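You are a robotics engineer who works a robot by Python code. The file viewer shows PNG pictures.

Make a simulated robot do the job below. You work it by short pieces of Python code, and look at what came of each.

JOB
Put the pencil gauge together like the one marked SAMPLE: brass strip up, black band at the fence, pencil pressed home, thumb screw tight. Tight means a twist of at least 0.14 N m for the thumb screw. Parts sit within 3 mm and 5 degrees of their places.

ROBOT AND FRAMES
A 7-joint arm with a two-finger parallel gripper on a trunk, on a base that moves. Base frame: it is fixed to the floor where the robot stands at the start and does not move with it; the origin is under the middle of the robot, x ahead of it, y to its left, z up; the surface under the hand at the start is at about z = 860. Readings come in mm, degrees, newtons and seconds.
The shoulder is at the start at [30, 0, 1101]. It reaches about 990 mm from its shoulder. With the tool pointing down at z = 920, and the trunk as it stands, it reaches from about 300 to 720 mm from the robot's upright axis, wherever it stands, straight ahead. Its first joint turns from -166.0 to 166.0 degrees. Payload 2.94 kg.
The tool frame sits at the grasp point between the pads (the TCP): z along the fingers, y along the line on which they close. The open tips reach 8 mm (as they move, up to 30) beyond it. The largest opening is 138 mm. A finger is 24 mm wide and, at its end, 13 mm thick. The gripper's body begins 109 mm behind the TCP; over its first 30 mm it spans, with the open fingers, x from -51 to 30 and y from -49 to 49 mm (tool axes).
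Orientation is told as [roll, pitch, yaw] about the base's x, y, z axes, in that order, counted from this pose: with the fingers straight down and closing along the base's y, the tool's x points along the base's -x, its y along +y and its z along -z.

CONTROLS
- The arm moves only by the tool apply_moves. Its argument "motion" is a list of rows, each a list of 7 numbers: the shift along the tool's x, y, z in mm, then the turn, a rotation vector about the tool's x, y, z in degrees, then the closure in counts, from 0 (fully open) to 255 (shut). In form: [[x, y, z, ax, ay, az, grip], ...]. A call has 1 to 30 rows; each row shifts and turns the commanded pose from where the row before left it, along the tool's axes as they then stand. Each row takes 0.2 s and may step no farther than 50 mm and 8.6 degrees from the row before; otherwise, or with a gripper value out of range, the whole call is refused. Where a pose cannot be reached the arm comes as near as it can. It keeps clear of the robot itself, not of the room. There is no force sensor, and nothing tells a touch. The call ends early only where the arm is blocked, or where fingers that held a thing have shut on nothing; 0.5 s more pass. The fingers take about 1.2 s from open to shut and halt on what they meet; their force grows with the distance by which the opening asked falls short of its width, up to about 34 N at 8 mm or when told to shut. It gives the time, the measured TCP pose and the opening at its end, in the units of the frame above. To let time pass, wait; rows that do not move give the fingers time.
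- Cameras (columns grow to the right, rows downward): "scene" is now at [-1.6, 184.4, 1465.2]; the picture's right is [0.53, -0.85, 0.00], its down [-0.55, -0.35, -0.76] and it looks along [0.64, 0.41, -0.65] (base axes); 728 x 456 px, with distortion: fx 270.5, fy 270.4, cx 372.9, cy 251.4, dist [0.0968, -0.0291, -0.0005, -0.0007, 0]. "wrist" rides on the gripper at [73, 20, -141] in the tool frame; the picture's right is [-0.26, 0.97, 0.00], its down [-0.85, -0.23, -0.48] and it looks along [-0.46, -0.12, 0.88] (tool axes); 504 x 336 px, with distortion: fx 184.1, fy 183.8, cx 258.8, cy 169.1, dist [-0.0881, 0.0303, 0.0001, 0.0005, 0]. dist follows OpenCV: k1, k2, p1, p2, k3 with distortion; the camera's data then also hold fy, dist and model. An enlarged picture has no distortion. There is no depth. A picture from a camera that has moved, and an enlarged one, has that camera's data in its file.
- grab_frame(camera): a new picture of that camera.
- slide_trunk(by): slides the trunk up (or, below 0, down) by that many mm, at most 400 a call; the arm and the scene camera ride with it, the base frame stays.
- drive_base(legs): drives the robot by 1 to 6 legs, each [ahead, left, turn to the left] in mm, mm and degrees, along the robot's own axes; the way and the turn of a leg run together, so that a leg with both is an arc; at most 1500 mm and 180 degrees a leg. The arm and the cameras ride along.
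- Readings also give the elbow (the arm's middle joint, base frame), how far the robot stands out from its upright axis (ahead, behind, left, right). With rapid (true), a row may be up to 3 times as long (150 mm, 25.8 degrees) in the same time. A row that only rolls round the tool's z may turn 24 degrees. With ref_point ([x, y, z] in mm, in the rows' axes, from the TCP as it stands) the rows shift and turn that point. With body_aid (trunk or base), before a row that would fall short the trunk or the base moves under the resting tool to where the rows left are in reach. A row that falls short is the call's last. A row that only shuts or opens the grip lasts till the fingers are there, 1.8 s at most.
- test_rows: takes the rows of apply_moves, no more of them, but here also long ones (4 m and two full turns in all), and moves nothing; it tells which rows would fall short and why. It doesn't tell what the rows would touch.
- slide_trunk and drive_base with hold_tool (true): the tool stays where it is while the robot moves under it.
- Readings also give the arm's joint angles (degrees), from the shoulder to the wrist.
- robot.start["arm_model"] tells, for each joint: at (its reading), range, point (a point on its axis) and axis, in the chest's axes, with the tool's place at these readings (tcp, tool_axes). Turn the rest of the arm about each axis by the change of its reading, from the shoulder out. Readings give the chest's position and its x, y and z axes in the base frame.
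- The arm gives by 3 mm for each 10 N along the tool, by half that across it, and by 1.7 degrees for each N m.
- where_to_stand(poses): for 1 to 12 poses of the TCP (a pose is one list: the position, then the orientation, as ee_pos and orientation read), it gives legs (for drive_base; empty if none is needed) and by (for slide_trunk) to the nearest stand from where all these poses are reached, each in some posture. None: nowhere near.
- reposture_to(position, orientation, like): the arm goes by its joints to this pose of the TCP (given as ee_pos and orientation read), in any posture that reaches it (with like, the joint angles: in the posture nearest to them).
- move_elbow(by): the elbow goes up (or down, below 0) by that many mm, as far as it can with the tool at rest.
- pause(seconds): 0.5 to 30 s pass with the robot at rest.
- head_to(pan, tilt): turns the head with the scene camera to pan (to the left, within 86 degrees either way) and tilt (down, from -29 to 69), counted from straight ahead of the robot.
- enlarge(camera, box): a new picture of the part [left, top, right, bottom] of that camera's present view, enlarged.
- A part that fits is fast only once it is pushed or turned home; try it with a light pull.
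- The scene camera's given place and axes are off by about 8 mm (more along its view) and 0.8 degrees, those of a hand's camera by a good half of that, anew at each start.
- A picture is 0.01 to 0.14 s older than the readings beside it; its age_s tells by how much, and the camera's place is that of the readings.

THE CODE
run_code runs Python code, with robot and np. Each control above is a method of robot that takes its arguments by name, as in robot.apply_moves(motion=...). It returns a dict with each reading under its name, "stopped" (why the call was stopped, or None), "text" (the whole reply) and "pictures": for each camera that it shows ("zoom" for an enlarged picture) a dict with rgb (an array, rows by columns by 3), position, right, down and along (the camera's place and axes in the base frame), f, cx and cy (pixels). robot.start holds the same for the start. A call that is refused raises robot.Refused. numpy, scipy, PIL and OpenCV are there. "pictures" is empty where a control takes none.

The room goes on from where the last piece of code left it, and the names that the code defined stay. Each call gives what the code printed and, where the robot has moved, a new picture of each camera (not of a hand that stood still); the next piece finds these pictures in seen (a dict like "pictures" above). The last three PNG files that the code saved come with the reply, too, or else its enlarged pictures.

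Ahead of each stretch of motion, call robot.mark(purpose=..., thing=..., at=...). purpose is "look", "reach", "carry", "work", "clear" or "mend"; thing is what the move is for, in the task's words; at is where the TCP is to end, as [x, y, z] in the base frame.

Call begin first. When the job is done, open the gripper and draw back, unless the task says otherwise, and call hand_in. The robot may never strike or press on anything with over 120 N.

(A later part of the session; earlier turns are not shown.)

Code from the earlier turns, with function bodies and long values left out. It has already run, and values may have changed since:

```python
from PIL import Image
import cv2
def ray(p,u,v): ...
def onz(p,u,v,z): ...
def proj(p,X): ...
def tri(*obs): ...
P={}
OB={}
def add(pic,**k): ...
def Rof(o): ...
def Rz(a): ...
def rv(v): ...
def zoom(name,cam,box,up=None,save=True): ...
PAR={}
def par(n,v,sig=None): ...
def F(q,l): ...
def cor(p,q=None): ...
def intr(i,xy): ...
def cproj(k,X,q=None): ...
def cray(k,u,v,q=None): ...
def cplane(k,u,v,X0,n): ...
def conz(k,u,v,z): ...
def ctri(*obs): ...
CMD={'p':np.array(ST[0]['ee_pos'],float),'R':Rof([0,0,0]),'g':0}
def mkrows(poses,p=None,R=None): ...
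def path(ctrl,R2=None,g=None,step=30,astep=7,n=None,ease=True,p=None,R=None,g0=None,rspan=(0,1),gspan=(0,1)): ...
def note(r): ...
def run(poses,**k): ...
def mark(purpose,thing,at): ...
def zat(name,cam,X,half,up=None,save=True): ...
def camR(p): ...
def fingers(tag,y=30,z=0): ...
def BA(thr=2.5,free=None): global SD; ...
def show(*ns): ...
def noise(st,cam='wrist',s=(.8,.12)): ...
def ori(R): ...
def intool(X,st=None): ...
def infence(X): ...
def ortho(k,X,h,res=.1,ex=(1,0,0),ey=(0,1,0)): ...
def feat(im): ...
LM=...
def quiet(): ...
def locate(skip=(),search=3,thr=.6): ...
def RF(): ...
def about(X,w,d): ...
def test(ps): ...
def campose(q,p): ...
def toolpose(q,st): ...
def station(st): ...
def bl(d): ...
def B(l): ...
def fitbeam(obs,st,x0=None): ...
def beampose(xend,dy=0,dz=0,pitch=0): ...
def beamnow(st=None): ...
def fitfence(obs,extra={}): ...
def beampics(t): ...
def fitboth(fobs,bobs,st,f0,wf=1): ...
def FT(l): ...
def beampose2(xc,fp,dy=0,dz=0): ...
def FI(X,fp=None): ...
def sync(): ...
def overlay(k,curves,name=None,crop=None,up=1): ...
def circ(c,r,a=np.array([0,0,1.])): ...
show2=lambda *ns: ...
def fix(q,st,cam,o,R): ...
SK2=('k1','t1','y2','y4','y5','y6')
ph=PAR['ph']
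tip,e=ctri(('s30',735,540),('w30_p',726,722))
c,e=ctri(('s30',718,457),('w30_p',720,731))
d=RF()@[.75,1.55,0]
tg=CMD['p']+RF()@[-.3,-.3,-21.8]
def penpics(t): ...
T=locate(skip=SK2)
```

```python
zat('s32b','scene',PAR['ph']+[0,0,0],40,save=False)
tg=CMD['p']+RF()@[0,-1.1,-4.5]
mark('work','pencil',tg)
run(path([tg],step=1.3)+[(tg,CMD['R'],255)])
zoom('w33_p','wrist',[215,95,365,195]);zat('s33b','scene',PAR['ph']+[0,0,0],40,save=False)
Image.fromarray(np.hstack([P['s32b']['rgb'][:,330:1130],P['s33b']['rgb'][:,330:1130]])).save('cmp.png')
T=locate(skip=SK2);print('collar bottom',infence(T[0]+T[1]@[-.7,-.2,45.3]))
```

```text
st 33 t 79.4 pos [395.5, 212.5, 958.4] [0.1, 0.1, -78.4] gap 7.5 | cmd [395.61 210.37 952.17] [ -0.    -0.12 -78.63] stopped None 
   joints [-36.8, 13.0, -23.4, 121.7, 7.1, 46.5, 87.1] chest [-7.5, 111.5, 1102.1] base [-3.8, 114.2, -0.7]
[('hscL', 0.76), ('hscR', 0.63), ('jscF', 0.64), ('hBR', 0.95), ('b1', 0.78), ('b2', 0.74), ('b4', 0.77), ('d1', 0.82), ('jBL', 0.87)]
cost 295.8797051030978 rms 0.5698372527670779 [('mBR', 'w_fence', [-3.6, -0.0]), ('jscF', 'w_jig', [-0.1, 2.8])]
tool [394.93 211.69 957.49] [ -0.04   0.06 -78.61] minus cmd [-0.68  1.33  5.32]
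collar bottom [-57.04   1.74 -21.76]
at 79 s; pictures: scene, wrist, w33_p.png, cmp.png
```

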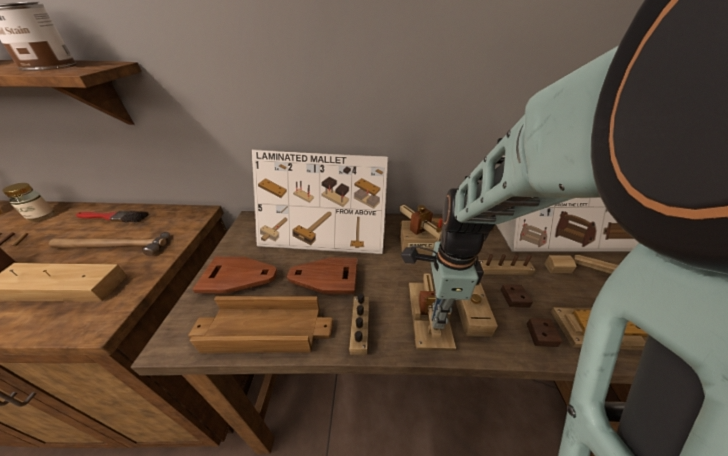

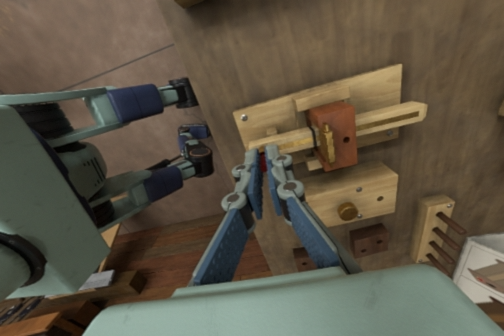

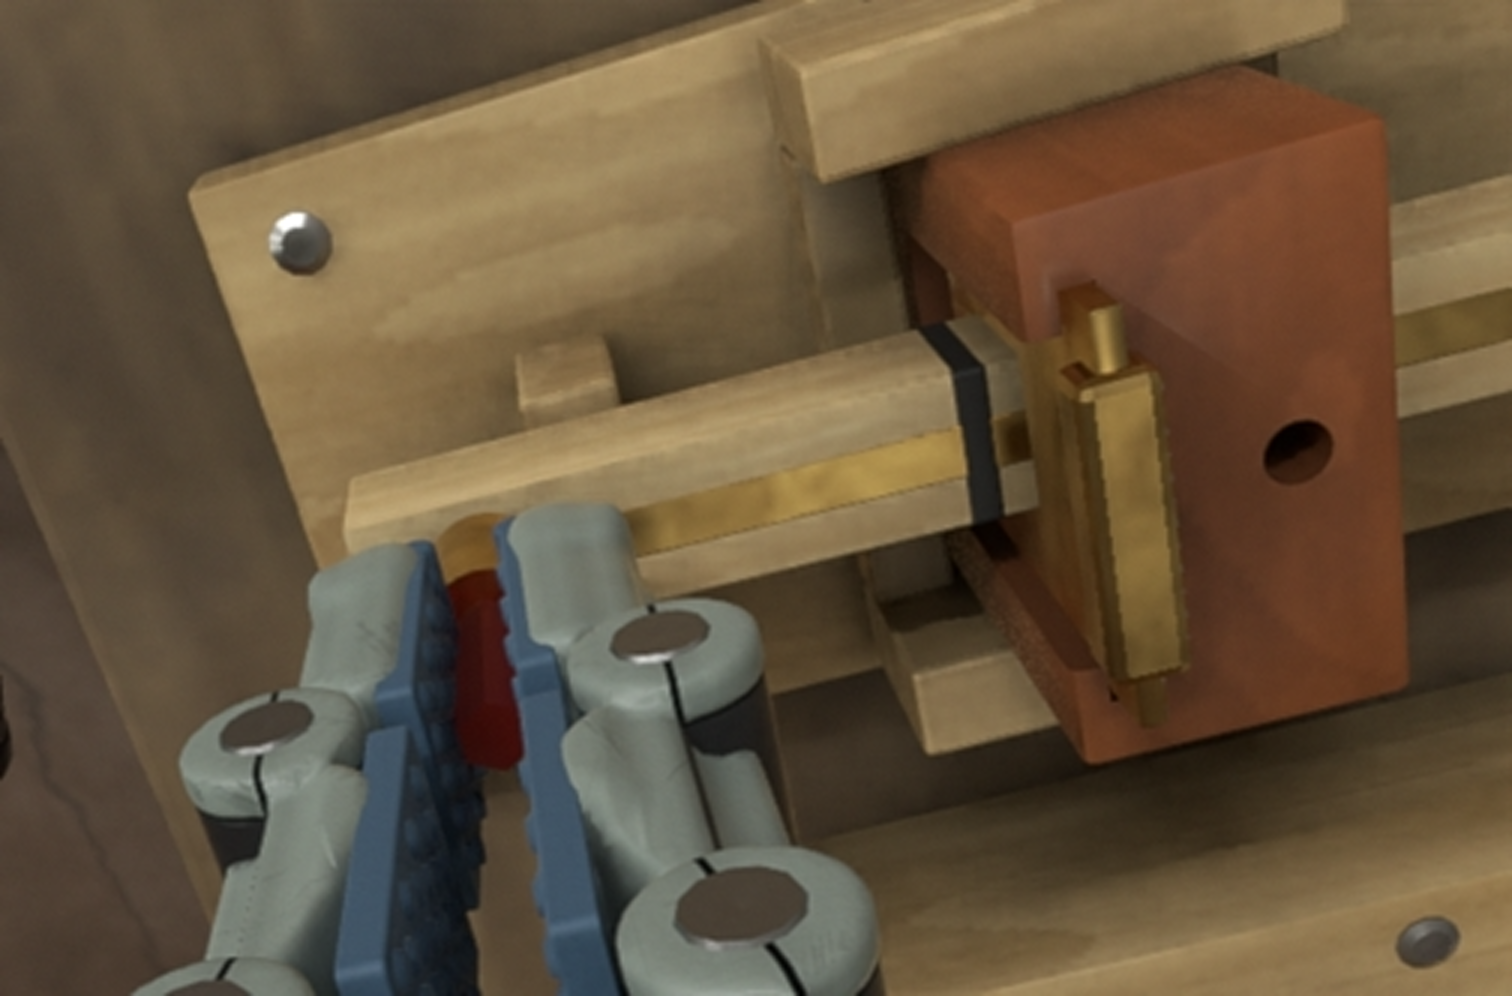

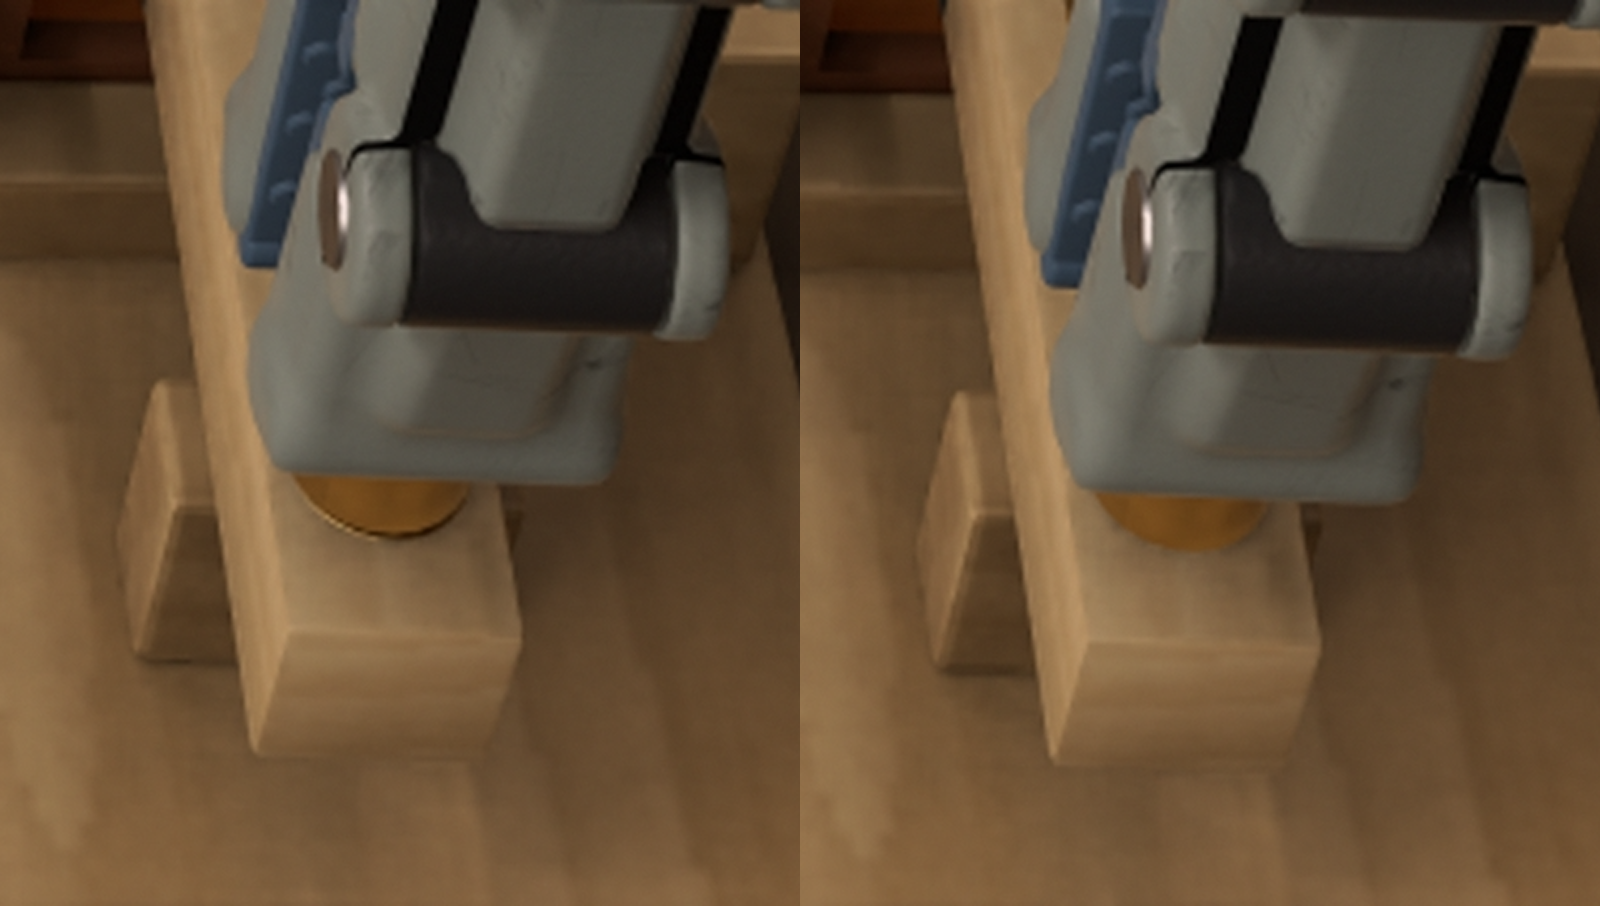

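```python
p0=CMD['p'].copy();R=CMD['R']
ps=[(p0+RF()@d,R,255) for d in([0,0,-1.3],[0,0,-2.5],[0,0,-2.5],[0,0,0],[-.2,.1,3],[-.3,.2,5.3],[-.3,.2,6.7],[-.3,.2,7.8])]
mark('work','pencil',ps[-1][0])
run(ps)
zoom('w34_p','wrist',[215,95,365,195]);zat('s34b','scene',PAR['ph']+[0,0,0],40,save=False)
Image.fromarray(np.hstack([P['s33b']['rgb'][:,330:1130],P['s34b']['rgb'][:,330:1130]])).save('cmp.png')
T=locate(skip=SK2);print('collar bottom',infence(T[0]+T[1]@[-.7,-.2,45.3]))
```

```text
st 34 t 81.3 pos [395.1, 211.6, 960.4] [-0.1, -0.1, -78.5] gap 7.5 | cmd [395.27 210.49 959.97] [ -0.    -0.12 -78.63] stopped None 
   joints [-36.9, 12.8, -23.4, 121.3, 6.7, 47.2, 87.5] chest [-5.1, 111.0, 1101.2] base [-3.8, 114.2, -0.7]
[('hscL', 0.76), ('hscR', 0.63), ('jscF', 0.65), ('jscB', 0.67), ('hBR', 0.96), ('d1', 0.82), ('jBL', 0.87)]
cost 300.48114525214305 rms 0.5692048299024403 [('mBR', 'w_fence', [-3.6, -0.0]), ('jscF', 'w_jig', [-0.1, 2.8])]
tool [395.62 211.22 959.95] [ -0.27  -0.17 -78.66] minus cmd [ 0.34  0.72 -0.02]
collar bottom [-56.67   0.95 -19.3 ]
at 81 s; pictures: scene, wrist, w34_p.png, cmp.png
```

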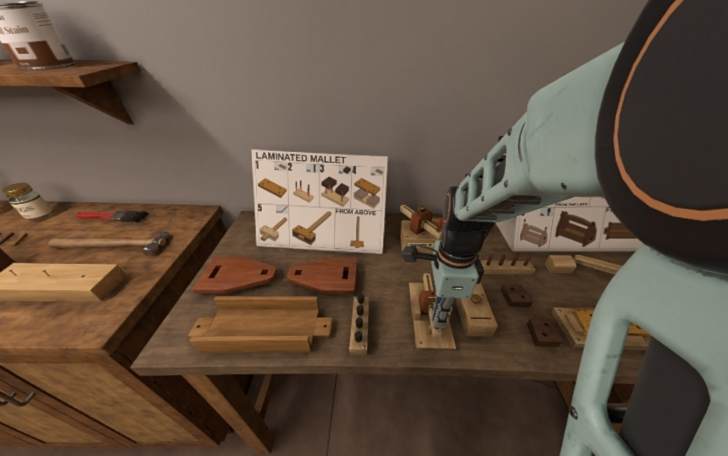

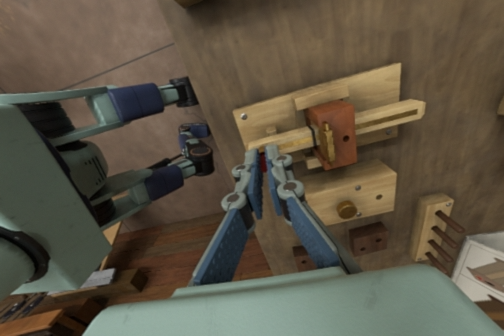

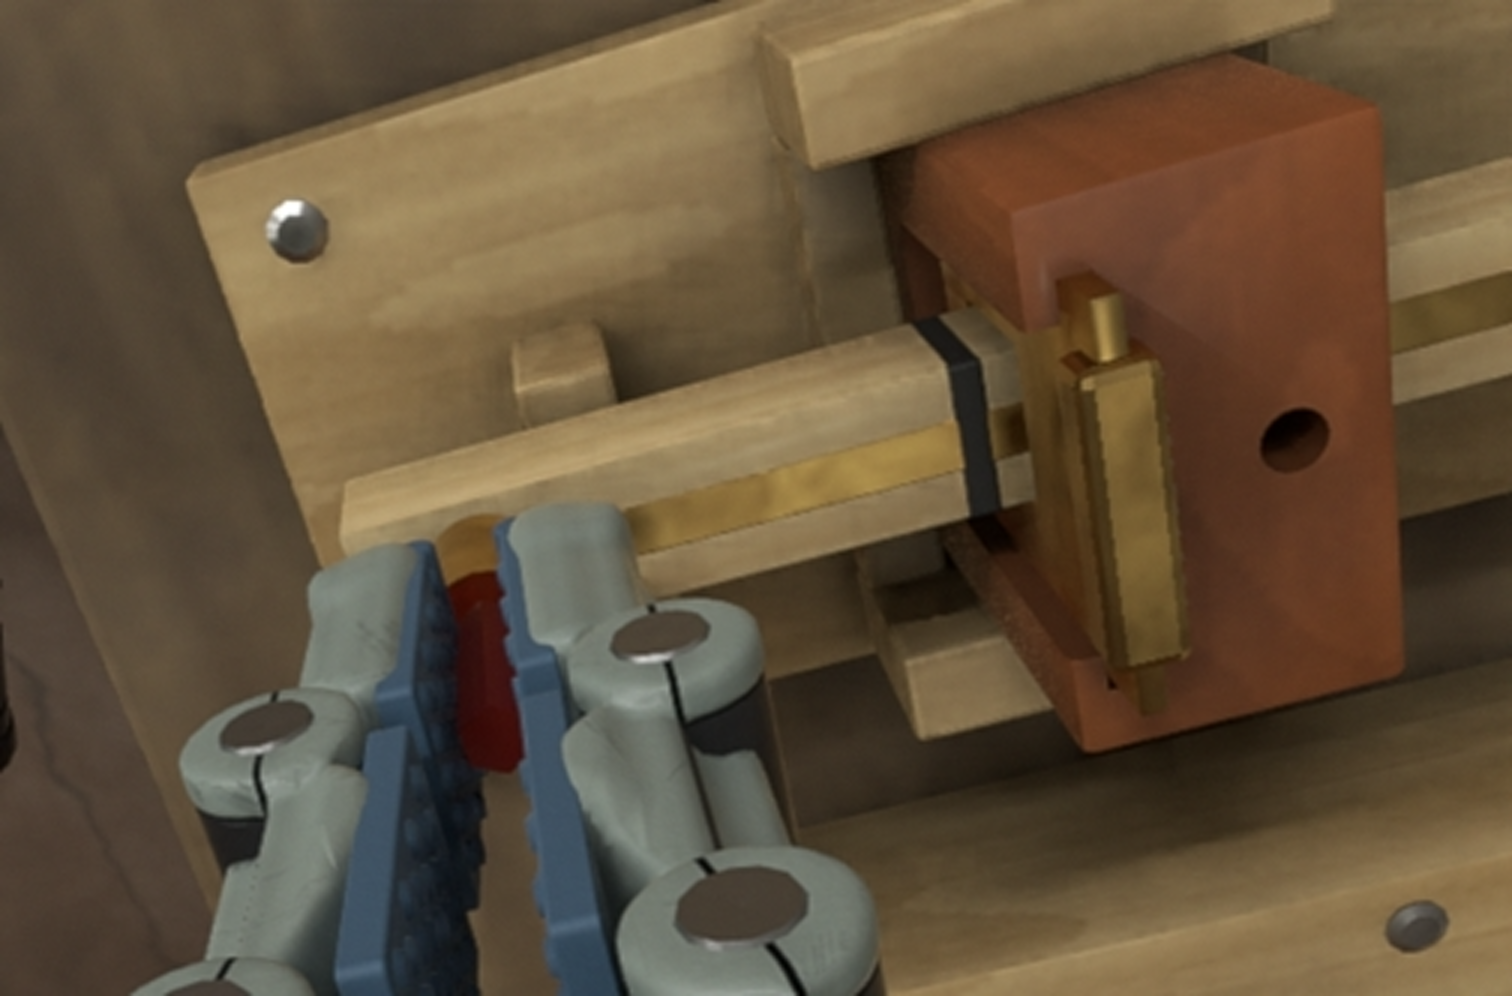

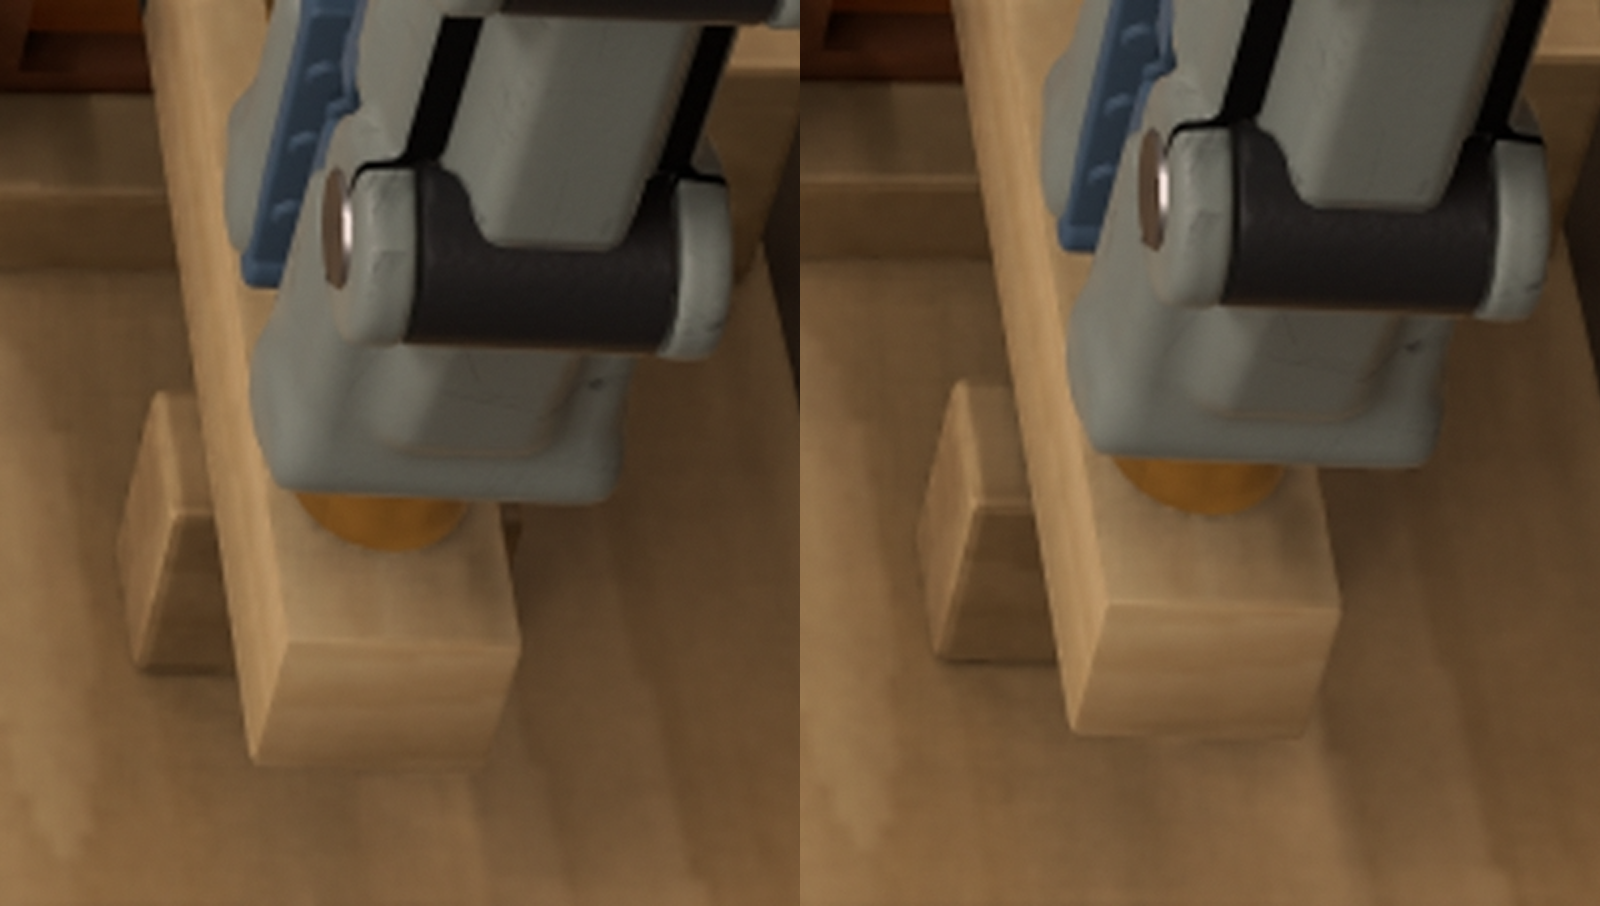

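```python
kn=PAR['knob'].copy()
V=np.array([conz('w28_p',*uv,kn[2]-1) for uv in[(386,755),(437,752),(335,740),(293,707),(268,660)]]);print(np.degrees(np.arctan2(*(V-kn)[:,1::-1].T)),np.linalg.norm((V-kn)[:,:2],axis=1))
p0=CMD['p'].copy();R=CMD['R'];p1=p0+RF()@[-.4,0,-2.2]
mark('work','pencil',p1)
run([((p0+p1)/2,R,255),(p1,R,255),(p1,R,255),(p1,R,205)])
a=[(p1+[0,0,z],R,g) for z,g in((6,195),(20,185))];p2=a[-1][0]
tg=np.array([*kn[:2],kn[2]+28.3+15]);Rk=Rof([0,0,70])
ps=a+path([p2+[0,0,50],[450,150,1015],tg+[0,0,35],tg],Rk,177,p=p2,g0=185,step=30,astep=8.5,ease=False,gspan=(0,.1))
msg=test(ps);print(len(ps),msg,[infence(p).round() for p,_,_ in ps]);assert 'every row' in msg
mark('reach','thumb screw',tg)
run(ps)
zoom('w36_k','wrist',[205,100,325,180]);zat('s36','scene',kn+[0,0,10],70);zat('s36_g','scene',F(PAR,[-15,0,-15]),100)
T=locate(skip=SK2)
```

```text
[-101.69  -79.52 -124.02 -146.43 -169.76] [12.96 12.86 13.09 13.01 12.68]
st 35 t 82.4 pos [394.7, 211.4, 957.4] [0.0, -0.1, -78.7] gap 26.8 | cmd [394.88 210.4  957.77] [ -0.    -0.12 -78.63] stopped None 
   joints [-36.9, 12.8, -23.4, 121.7, 6.7, 46.8, 87.4] chest [-5.3, 111.0, 1101.3] base [-3.8, 114.2, -0.7]
20 every row is in reach [array([-57.,   1.,  30.]), array([-57.,   1.,  44.]), array([-56.,  -0.,  54.]), array([-54.,  -4.,  62.]), array([-50., -10.,  69.]), array([-46., -18.,  73.]), array([-40., -26.,  75.]), array([-35., -34.,  77.]), array([-29., -42.,  77.]), array([-24., -50.,  76.]), array([-18., -58.,  75.]), array([-12., -66.,  73.]), array([ -6., -73.,  71.]), array([ -0., -80.,  68.]), array([  6., -87.,  64.]), array([ 11., -94.,  60.]), array([  17., -100.,   54.]), array([  22., -105.,   48.]), array([  25., -109.,   39.]), array([  27., -110.,   30.])]
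st 36 t 86.8 pos [503.6, 122.3, 963.1] [-0.3, -0.1, 70.0] gap 42.7 | cmd [501.9  121.41 963.6 ] [ 0.  0. 70.] stopped None 
   joints [-7.4, 23.9, -7.0, 102.8, 3.6, 53.2, -71.8] chest [-5.3, 110.9, 1101.0] base [-3.8, 114.2, -0.7]
[('hscR', 0.62), ('jFR', 0.68), ('hBR', 0.95), ('b1', 0.66), ('b2', 0.65), ('d1', 0.71)]
cost 309.4879519709744 rms 0.571684737836689 [('mBR', 'w_fence', [-3.6, -0.0]), ('jscF', 'w_jig', [-0.1, 2.8])]
tool [502.74 120.97 964.05] [-0.29 -0.11 70.04] minus cmd [ 0.84 -0.44  0.45]
at 87 s; pictures: scene, wrist, w36_k.png, s36.png, s36_g.png
```

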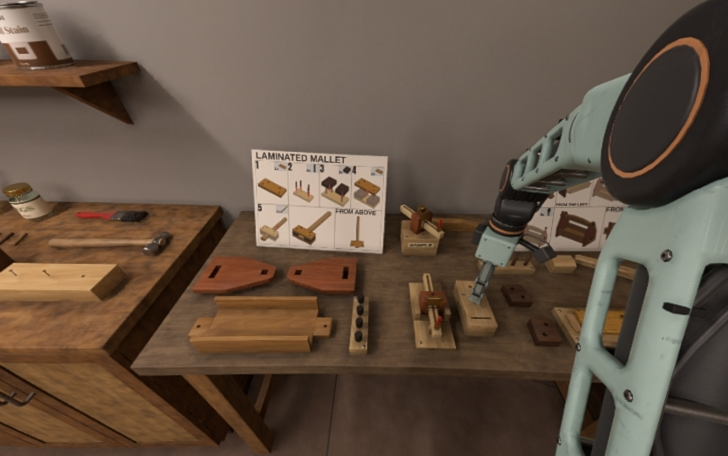

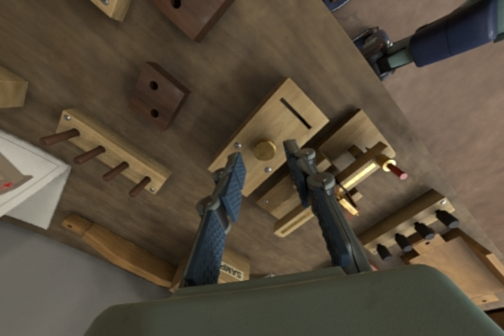

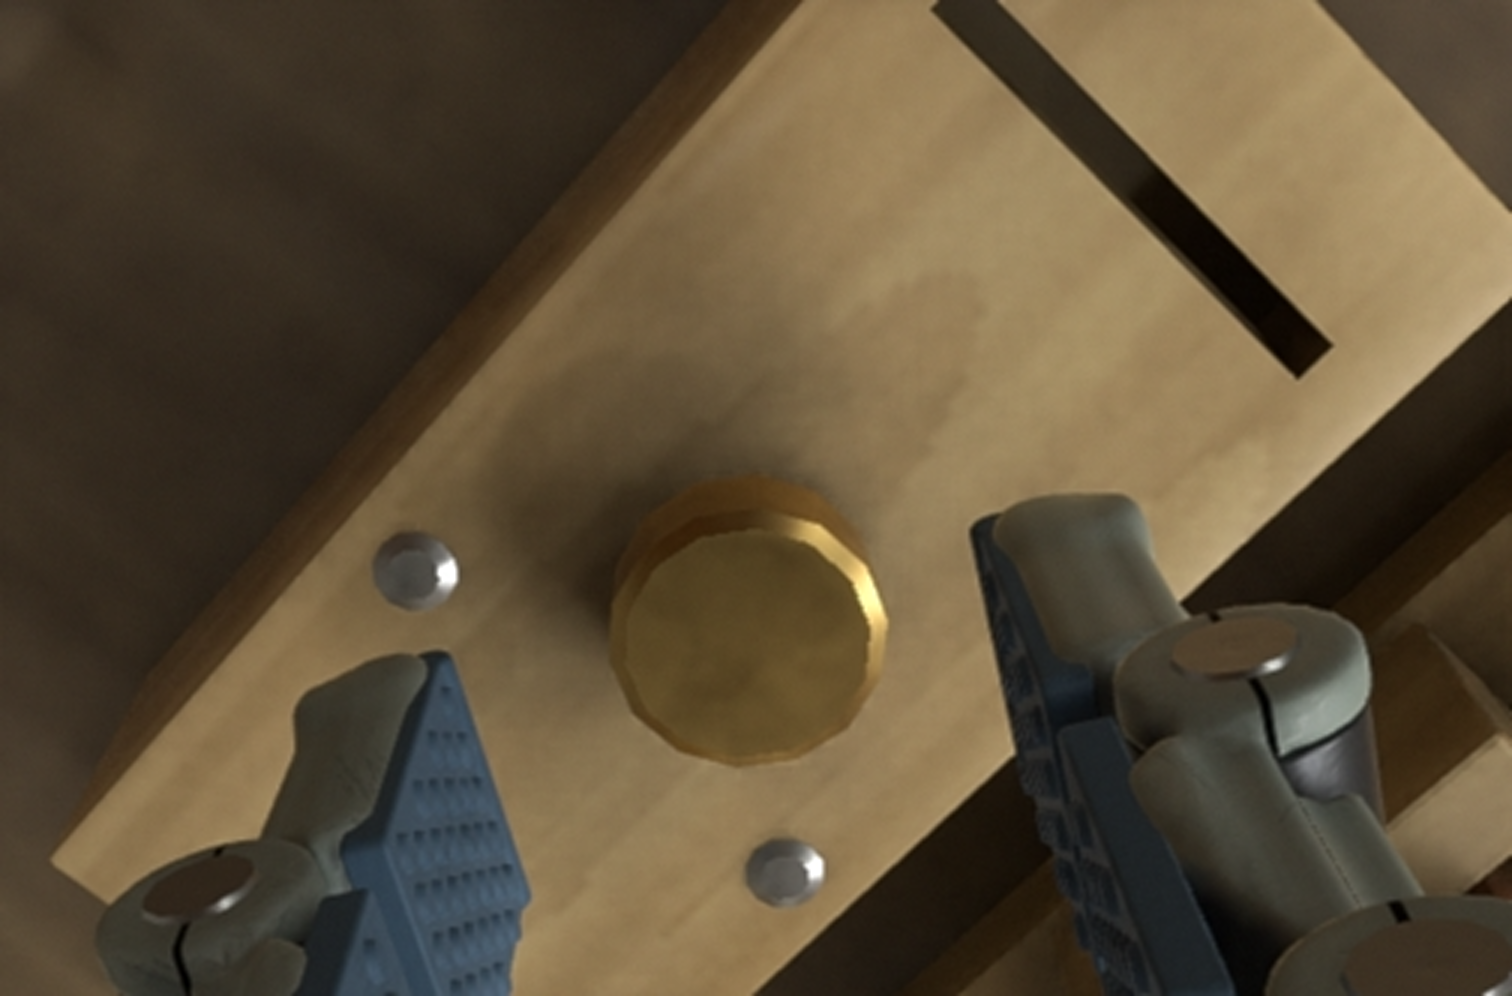

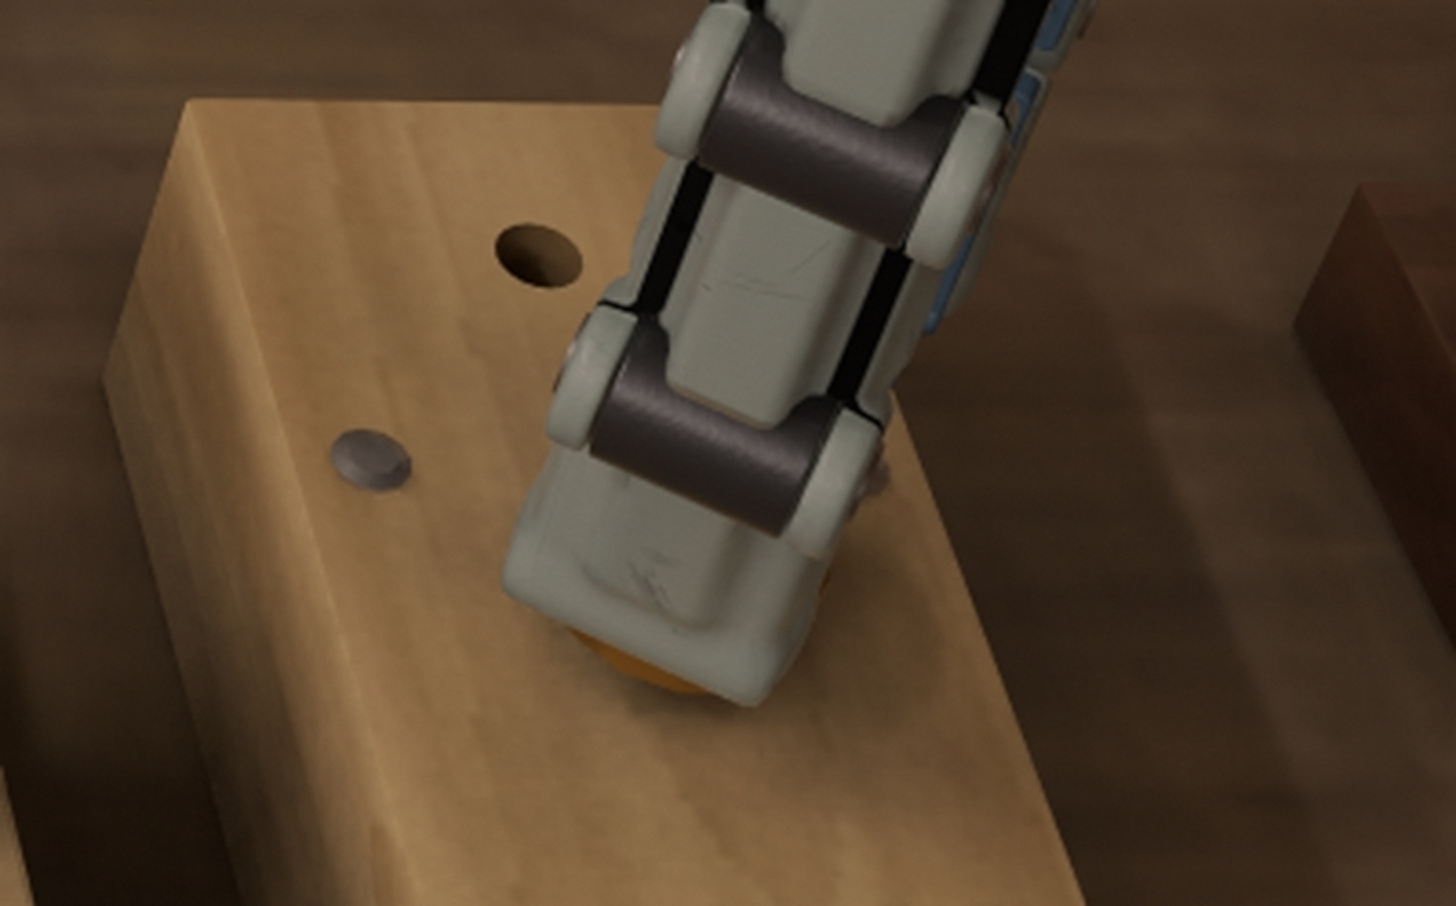

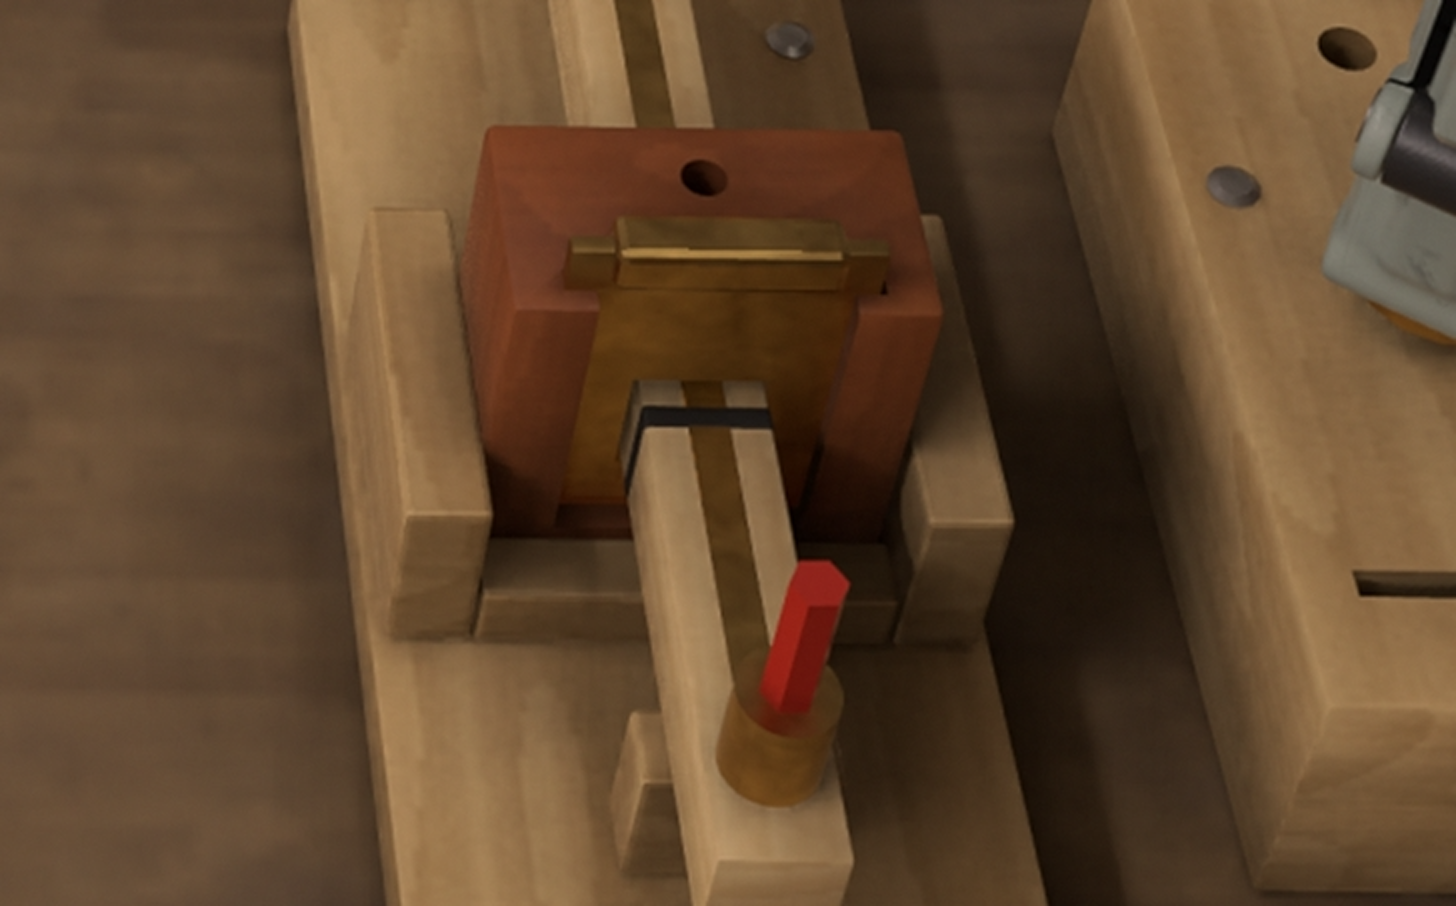

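```python
add('w36_k',hscR=(416,571),hscL=(785,873),knob=(747,642),slFL=(1335,346),hBR=(49,860),capDL36=(1234,646),capDR36=(199,889))
add('s36_g',jscB=(789,40),hscL=(1233,186),lFO=(405,515),lFI=(491,515),qFO=(1015,524),qFI=(929,523),slFL=(1360,595))
fingers('36',35,-8);noise(36,'scene',(.5,.03))
BA(3);show('wrist','knob','capD36','capD1','tipN1','capD2','tipN2','fence')
T=toolpose(PAR,36);kn=PAR['knob'].copy();print(T[0],ori(T[1]),intool(kn))
print('band',infence(conz('s36_g',706,408,PAR['ph'][2])),'hole',infence(conz('s36_g',704,177,PAR['sh'][2])))
print('tab top',[infence(ctri(('s36_g',*a),('w28_g',*b),('w32_p',*c))[0]) for a,b,c in[((622,219),(477,355),(1146,380)),((838,221),(607,621),(1174,664))]])
cs=[circ(kn,11.5),circ(kn-[0,0,1.3],12.9),circ(kn-[0,0,10],12.9)]
A=overlay('w36_k',cs,crop=(590,460,910,780),up=2);B_=overlay('s3_hold',cs,crop=(450,200,710,520),up=2);C_=overlay('w28_p',cs,crop=(245,455,555,775),up=2)
Image.fromarray(np.hstack([A,B_,C_])).save('pen.png')
```

```text
cost 295.65197602961723 rms 0.5617702548260229 [('mBR', 'w_fence', [-3.6, 0.0])]
wrist [-4.94 -1.83 -1.25  0.07 -0.22 -0.62] [0.12 0.61 1.12 0.05 0.04 0.02]
knob [501.9  121.5  920.35] [0.28 0.31 1.32]
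capD36 [13.31 35.39 -7.73] [0.24 0.11 1.26]
capD1 [13.26 28.96 -8.29] [0.22 0.07 1.24]
tipN1 [12.   15.38 28.24] [0.21 0.29 1.39]
capD2 [13.22 17.49 -9.98] [0.22 0.06 1.24]
tipN2 [11.99  4.41 26.87] [0.21 0.17 1.4 ]
fence [450.75 222.51 934.17  13.23] [0.25 0.26 1.24 0.07]
[502.74 121.35 964.05] [-0.3  -0.1  70.03] [ 0.22  1.07 43.7 ]
band [ -0.13   0.53 -21.35] hole [24.12  0.33 -0.09]
tab top [array([ 8.53, 15.56,  9.13]), array([  8.93, -14.44,   8.43])]
at 87 s; pictures: pen.png
```

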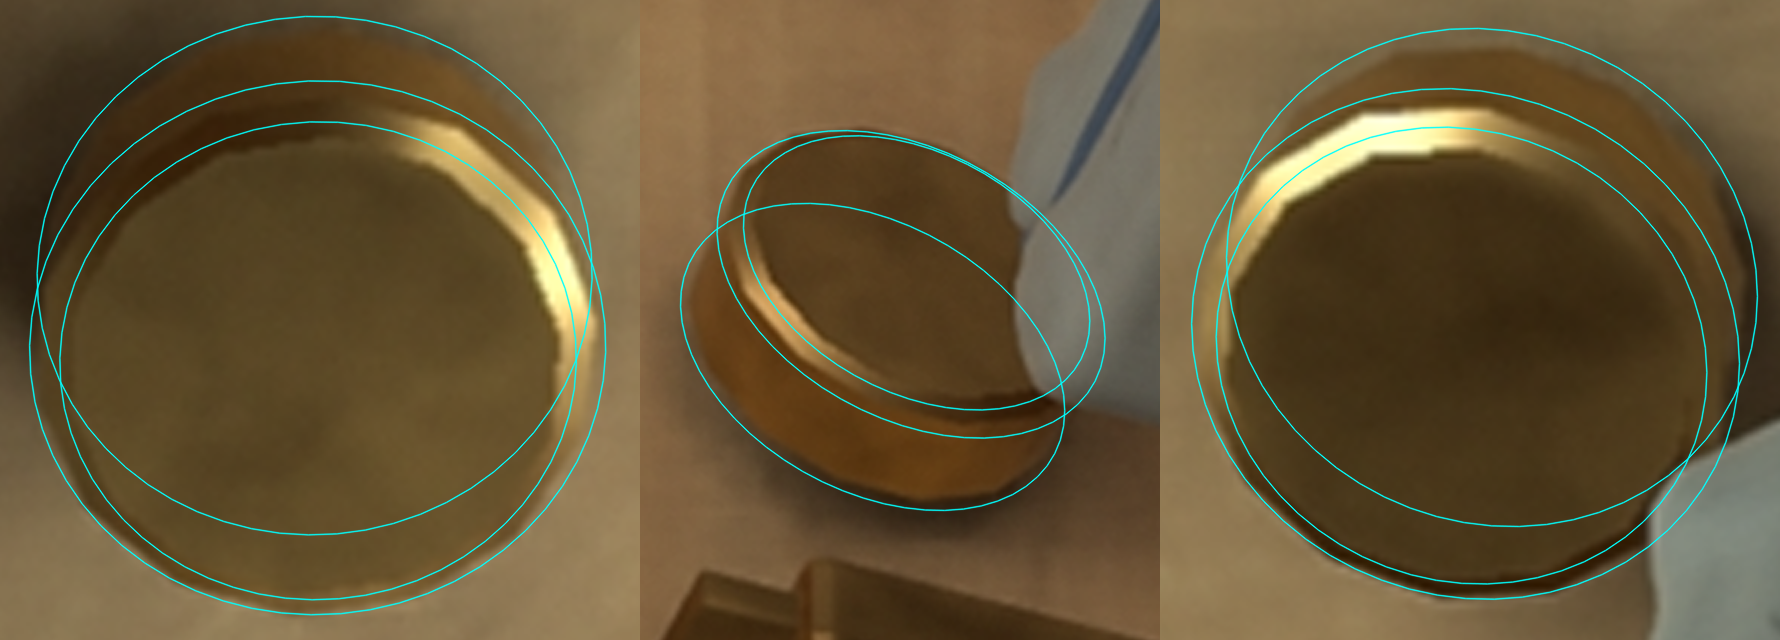

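```python
from scipy.optimize import minimize
from scipy.ndimage import map_coordinates
def gon(c,r,Q,ph,z=0,n=6):
    a=np.radians(ph+22.5*np.arange(17));V=np.stack([r*np.cos(a),r*np.sin(a),np.full(17,z)],1)
    W=np.concatenate([V[i]+(V[i+1]-V[i])*np.linspace(0,1,n,endpoint=False)[:,None] for i in range(16)]);return c+W@Q.T
def grad(k,s):
    g=cv2.GaussianBlur(np.log(P[k]['rgb'].astype(np.float32)+20),(0,0),s);return np.sqrt((cv2.Sobel(g,-1,1,0)**2+cv2.Sobel(g,-1,0,1)**2).sum(2))**.5
ks=['w36_k','w28_p','w4_hold','s_hold','w_hold','w3']
def curves(x,k):
    Q=rv([x[3],x[4],0]);c=x[:3];o=campose(PAR,P[k])[0];v=(o-c)[:2];v/=np.linalg.norm(v)
    b=gon(c,x[6],Q,x[9],-x[8]);m=((b-c)[:,:2]@v)>3
    return [gon(c,x[5],Q,x[9]),gon(c,x[6],Q,x[9],-x[7]),b[m]]
x=np.r_[kn+[0,0,.8],0,0,11,12.4,1.3,10.5,-101.5]
for s in(3,1.5):
    Gs={k:grad(k,s) for k in ks}
    f=lambda x:-sum(map_coordinates(Gs[k],cproj(k,C)[:,::-1].T,order=1).mean() for k in ks for C in curves(x,k))
    x=minimize(f,x,method='Nelder-Mead',options=dict(initial_simplex=np.vstack([x,x+np.eye(10)*.3]),maxfev=1500)).x;print(x)
KN=x
A=overlay('w36_k',curves(x,'w36_k'),crop=(590,460,910,780),up=2);B_=overlay('s3_hold',curves(x,'s3_hold'),crop=(450,200,710,520),up=2);C_=overlay('w28_p',curves(x,'w28_p'),crop=(245,455,555,775),up=2)
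Image.fromarray(np.hstack([A,B_,C_])).save('pen.png')
```

```text
[ 501.78  121.4   921.19   -0.     -0.71   10.95   12.47    1.3    10.19
 -100.92]
[ 501.78  121.4   921.21    0.02   -0.6    10.97   12.46    1.35   10.22
 -100.94]
at 87 s; pictures: pen.png
```

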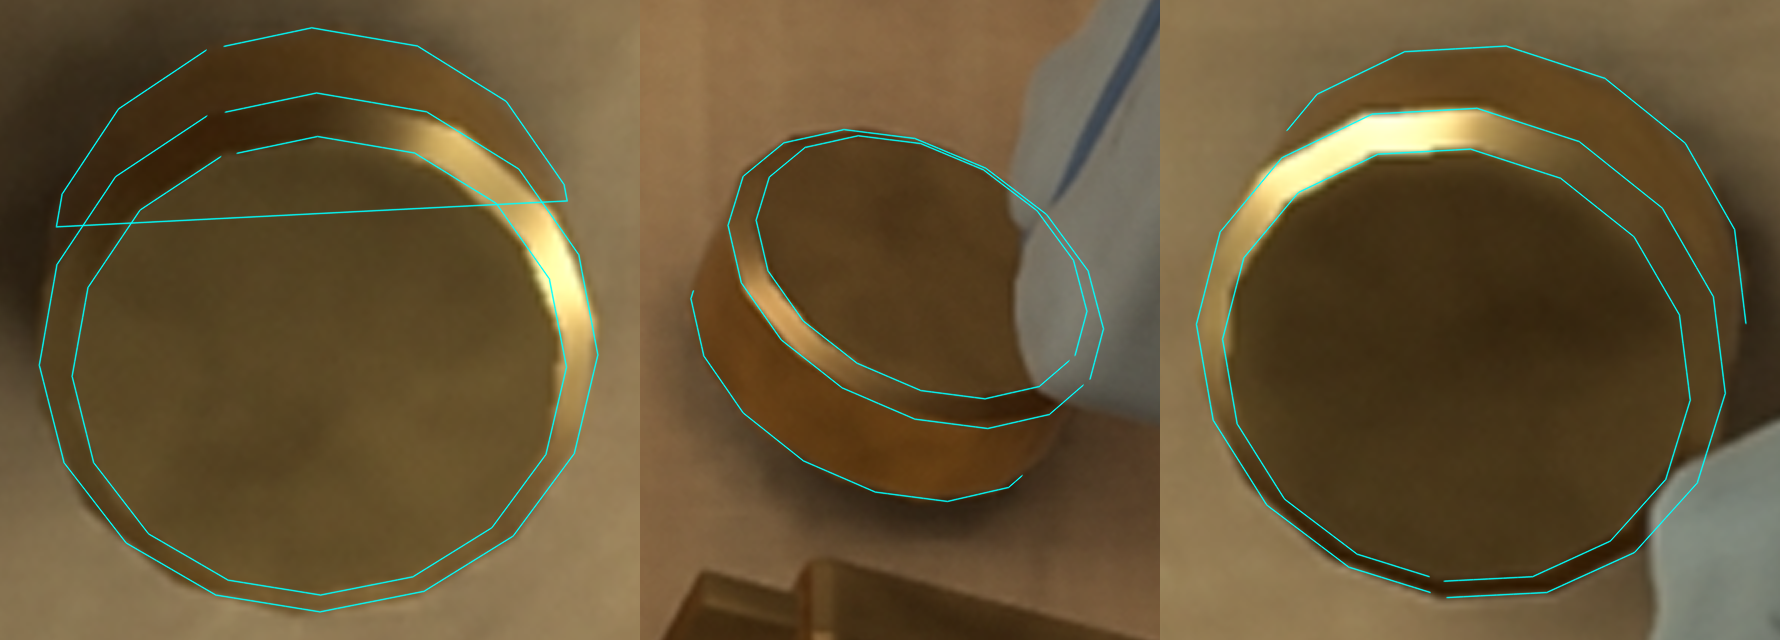

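```python
sync();tg=np.array([501.83,121.4,939.7]);Rk=Rof([0,0,67.8])
mark('reach','thumb screw',tg)
run(path([[*tg[:2],955],tg],Rk,186,step=8)+[(tg,Rk,255),(tg,Rk,255)])
zoom('w37_k','wrist',[215,115,315,182])
T=locate(skip=SK2);print(intool(KN[:3]))
```

```text
st 37 t 88.8 pos [501.7, 122.1, 940.7] [0.2, 0.1, 68.1] gap 24.9 | cmd [501.83 121.4  939.7 ] [ 0.   0.  67.8] stopped None 
   joints [-7.5, 26.2, -7.1, 103.8, 3.9, 50.5, -70.0] chest [-5.2, 111.0, 1101.0] base [-3.8, 114.2, -0.7]
[('jFR', 0.66), ('hBR', 0.95), ('b1', 0.67), ('b2', 0.64), ('d1', 0.71)]
cost 298.4072618779993 rms 0.560982314208605 [('mBR', 'w_fence', [-3.6, 0.0]), ('jscF', 'w_jig', [-0.0, 2.8])]
tool [501.63 121.2  939.66] [ 0.16  0.29 68.02] minus cmd [-0.2  -0.2  -0.04]
[-0.33 -0.11 18.45]
at 89 s; pictures: scene, wrist, w37_k.png
```

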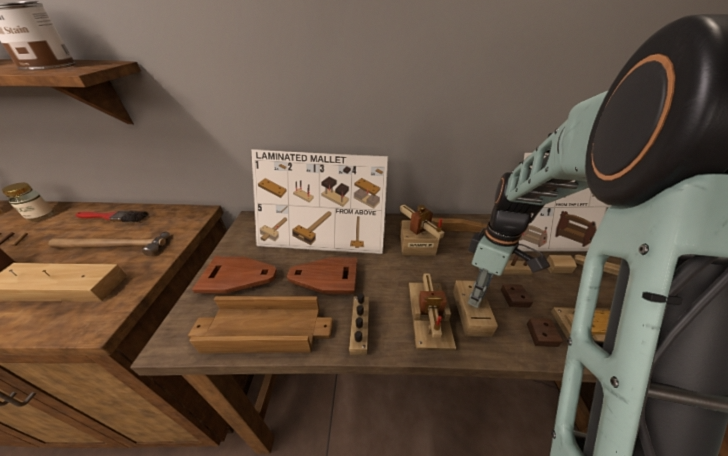

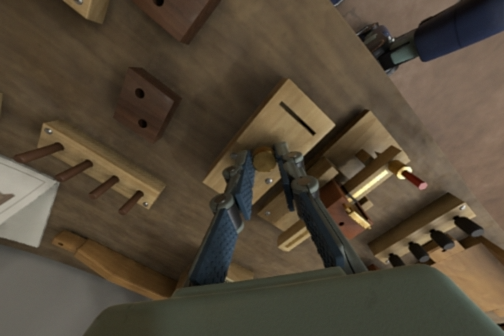

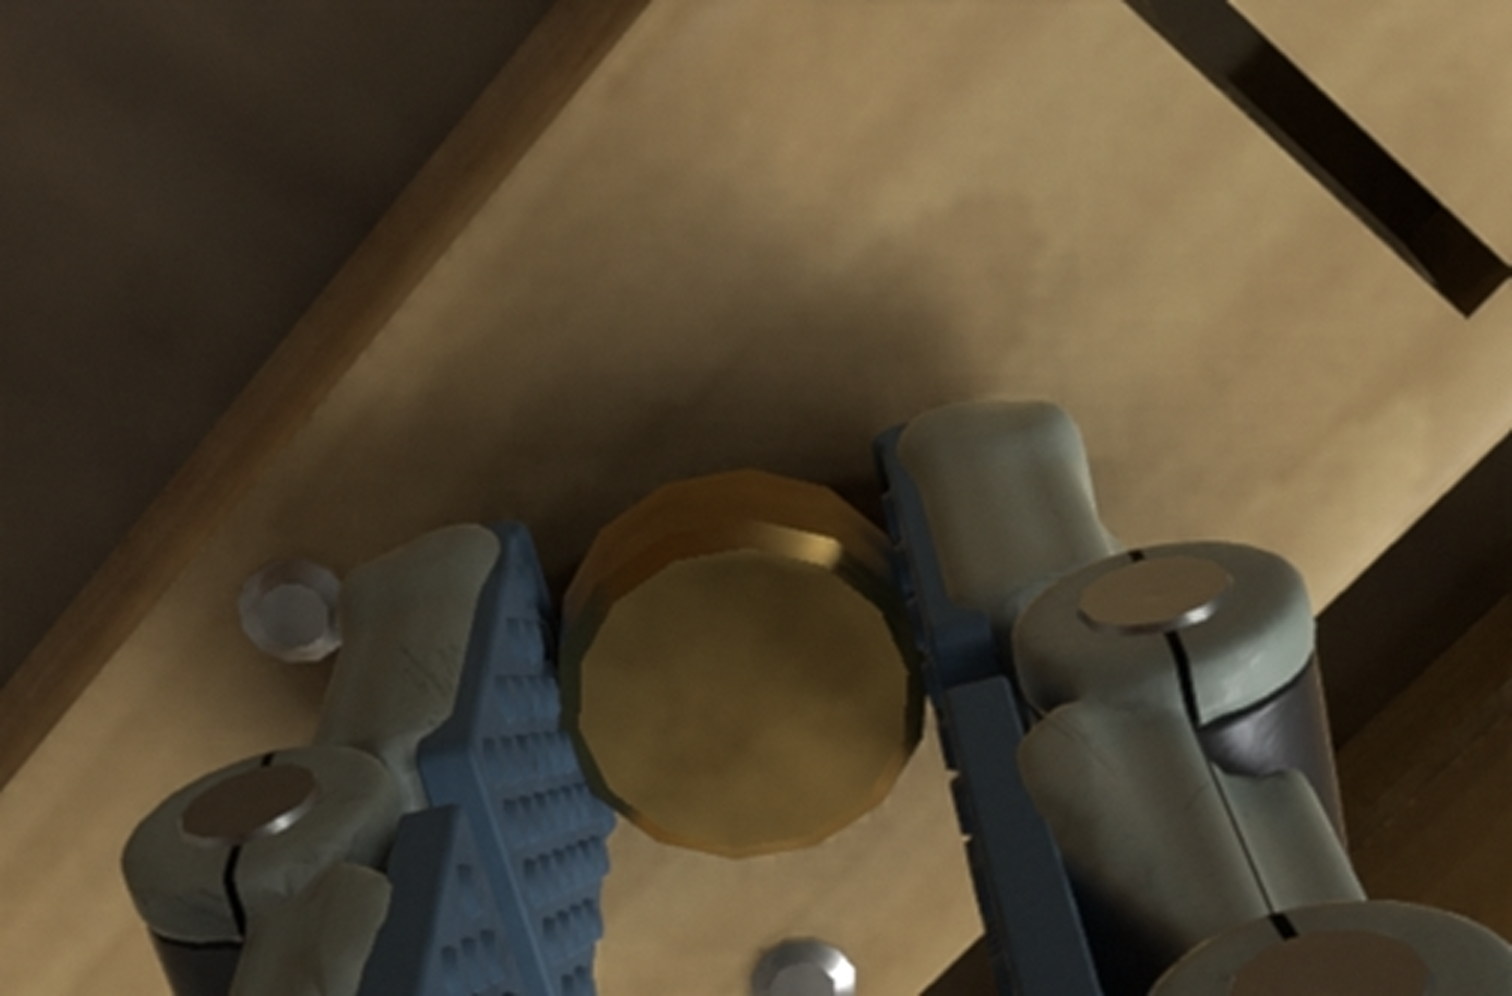

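```python
sync();p0=CMD['p'].copy();R=CMD['R']
a=[(p0+[0,0,z],R,255) for z in(2,6,13,23,35)];p1=a[-1][0]
tg=np.array([*PAR['sh'][:2],1001.])
ps=a+path([p1+[0,0,45],[495,150,1025],tg+[0,0,25],tg],Rof([0,0,175]),p=p1,step=25,astep=8.4,ease=False)
msg=test(ps);print(len(ps),msg,[infence(p-[0,0,60]).round() for p,_,_ in ps]);assert 'every row' in msg
mark('carry','thumb screw',tg)
run(ps)
zoom('w38_k','wrist',[215,108,320,178]);zat('s38','scene',PAR['sh']+[0,0,12],55)
T=locate(skip=SK2)
```

```text
18 every row is in reach [array([  26., -110.,  -53.]), array([  26., -110.,  -49.]), array([  26., -110.,  -42.]), array([  26., -110.,  -32.]), array([  26., -110.,  -20.]), array([  26., -109.,   -8.]), array([  26., -106.,    2.]), array([  26., -100.,   11.]), array([ 26., -91.,  18.]), array([ 26., -81.,  22.]), array([ 26., -70.,  24.]), array([ 26., -59.,  26.]), array([ 25., -48.,  26.]), array([ 25., -37.,  25.]), array([ 25., -26.,  24.]), array([ 25., -15.,  21.]), array([24., -5., 16.]), array([24.,  0.,  7.])]
st 38 t 93.0 pos [472.6, 229.2, 1001.7] [-0.1, 0.5, 174.8] gap 24.9 | cmd [ 474.14  228.41 1001.  ] [  0.   0. 175.] stopped None 
   joints [-4.5, 19.1, 13.0, 103.5, -5.0, 57.4, -155.8] chest [-5.4, 111.0, 1101.6] base [-3.8, 114.2, -0.7]
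[('hscL', 0.77), ('hscR', 0.76), ('jscF', 0.74), ('jFR', 0.88), ('hBR', 0.95), ('b3', 0.69), ('b4', 0.66), ('jBL', 0.94)]
cost 306.1170929948058 rms 0.5674379672932306 [('mBR', 'w_fence', [-3.6, 0.0]), ('jscF', 'w_jig', [-0.0, 2.8])]
tool [ 472.62  229.12 1002.12] [ -0.32   0.53 174.73] minus cmd [-1.53  0.71  1.12]
at 93 s; pictures: scene, wrist, w38_k.png, s38.png
```

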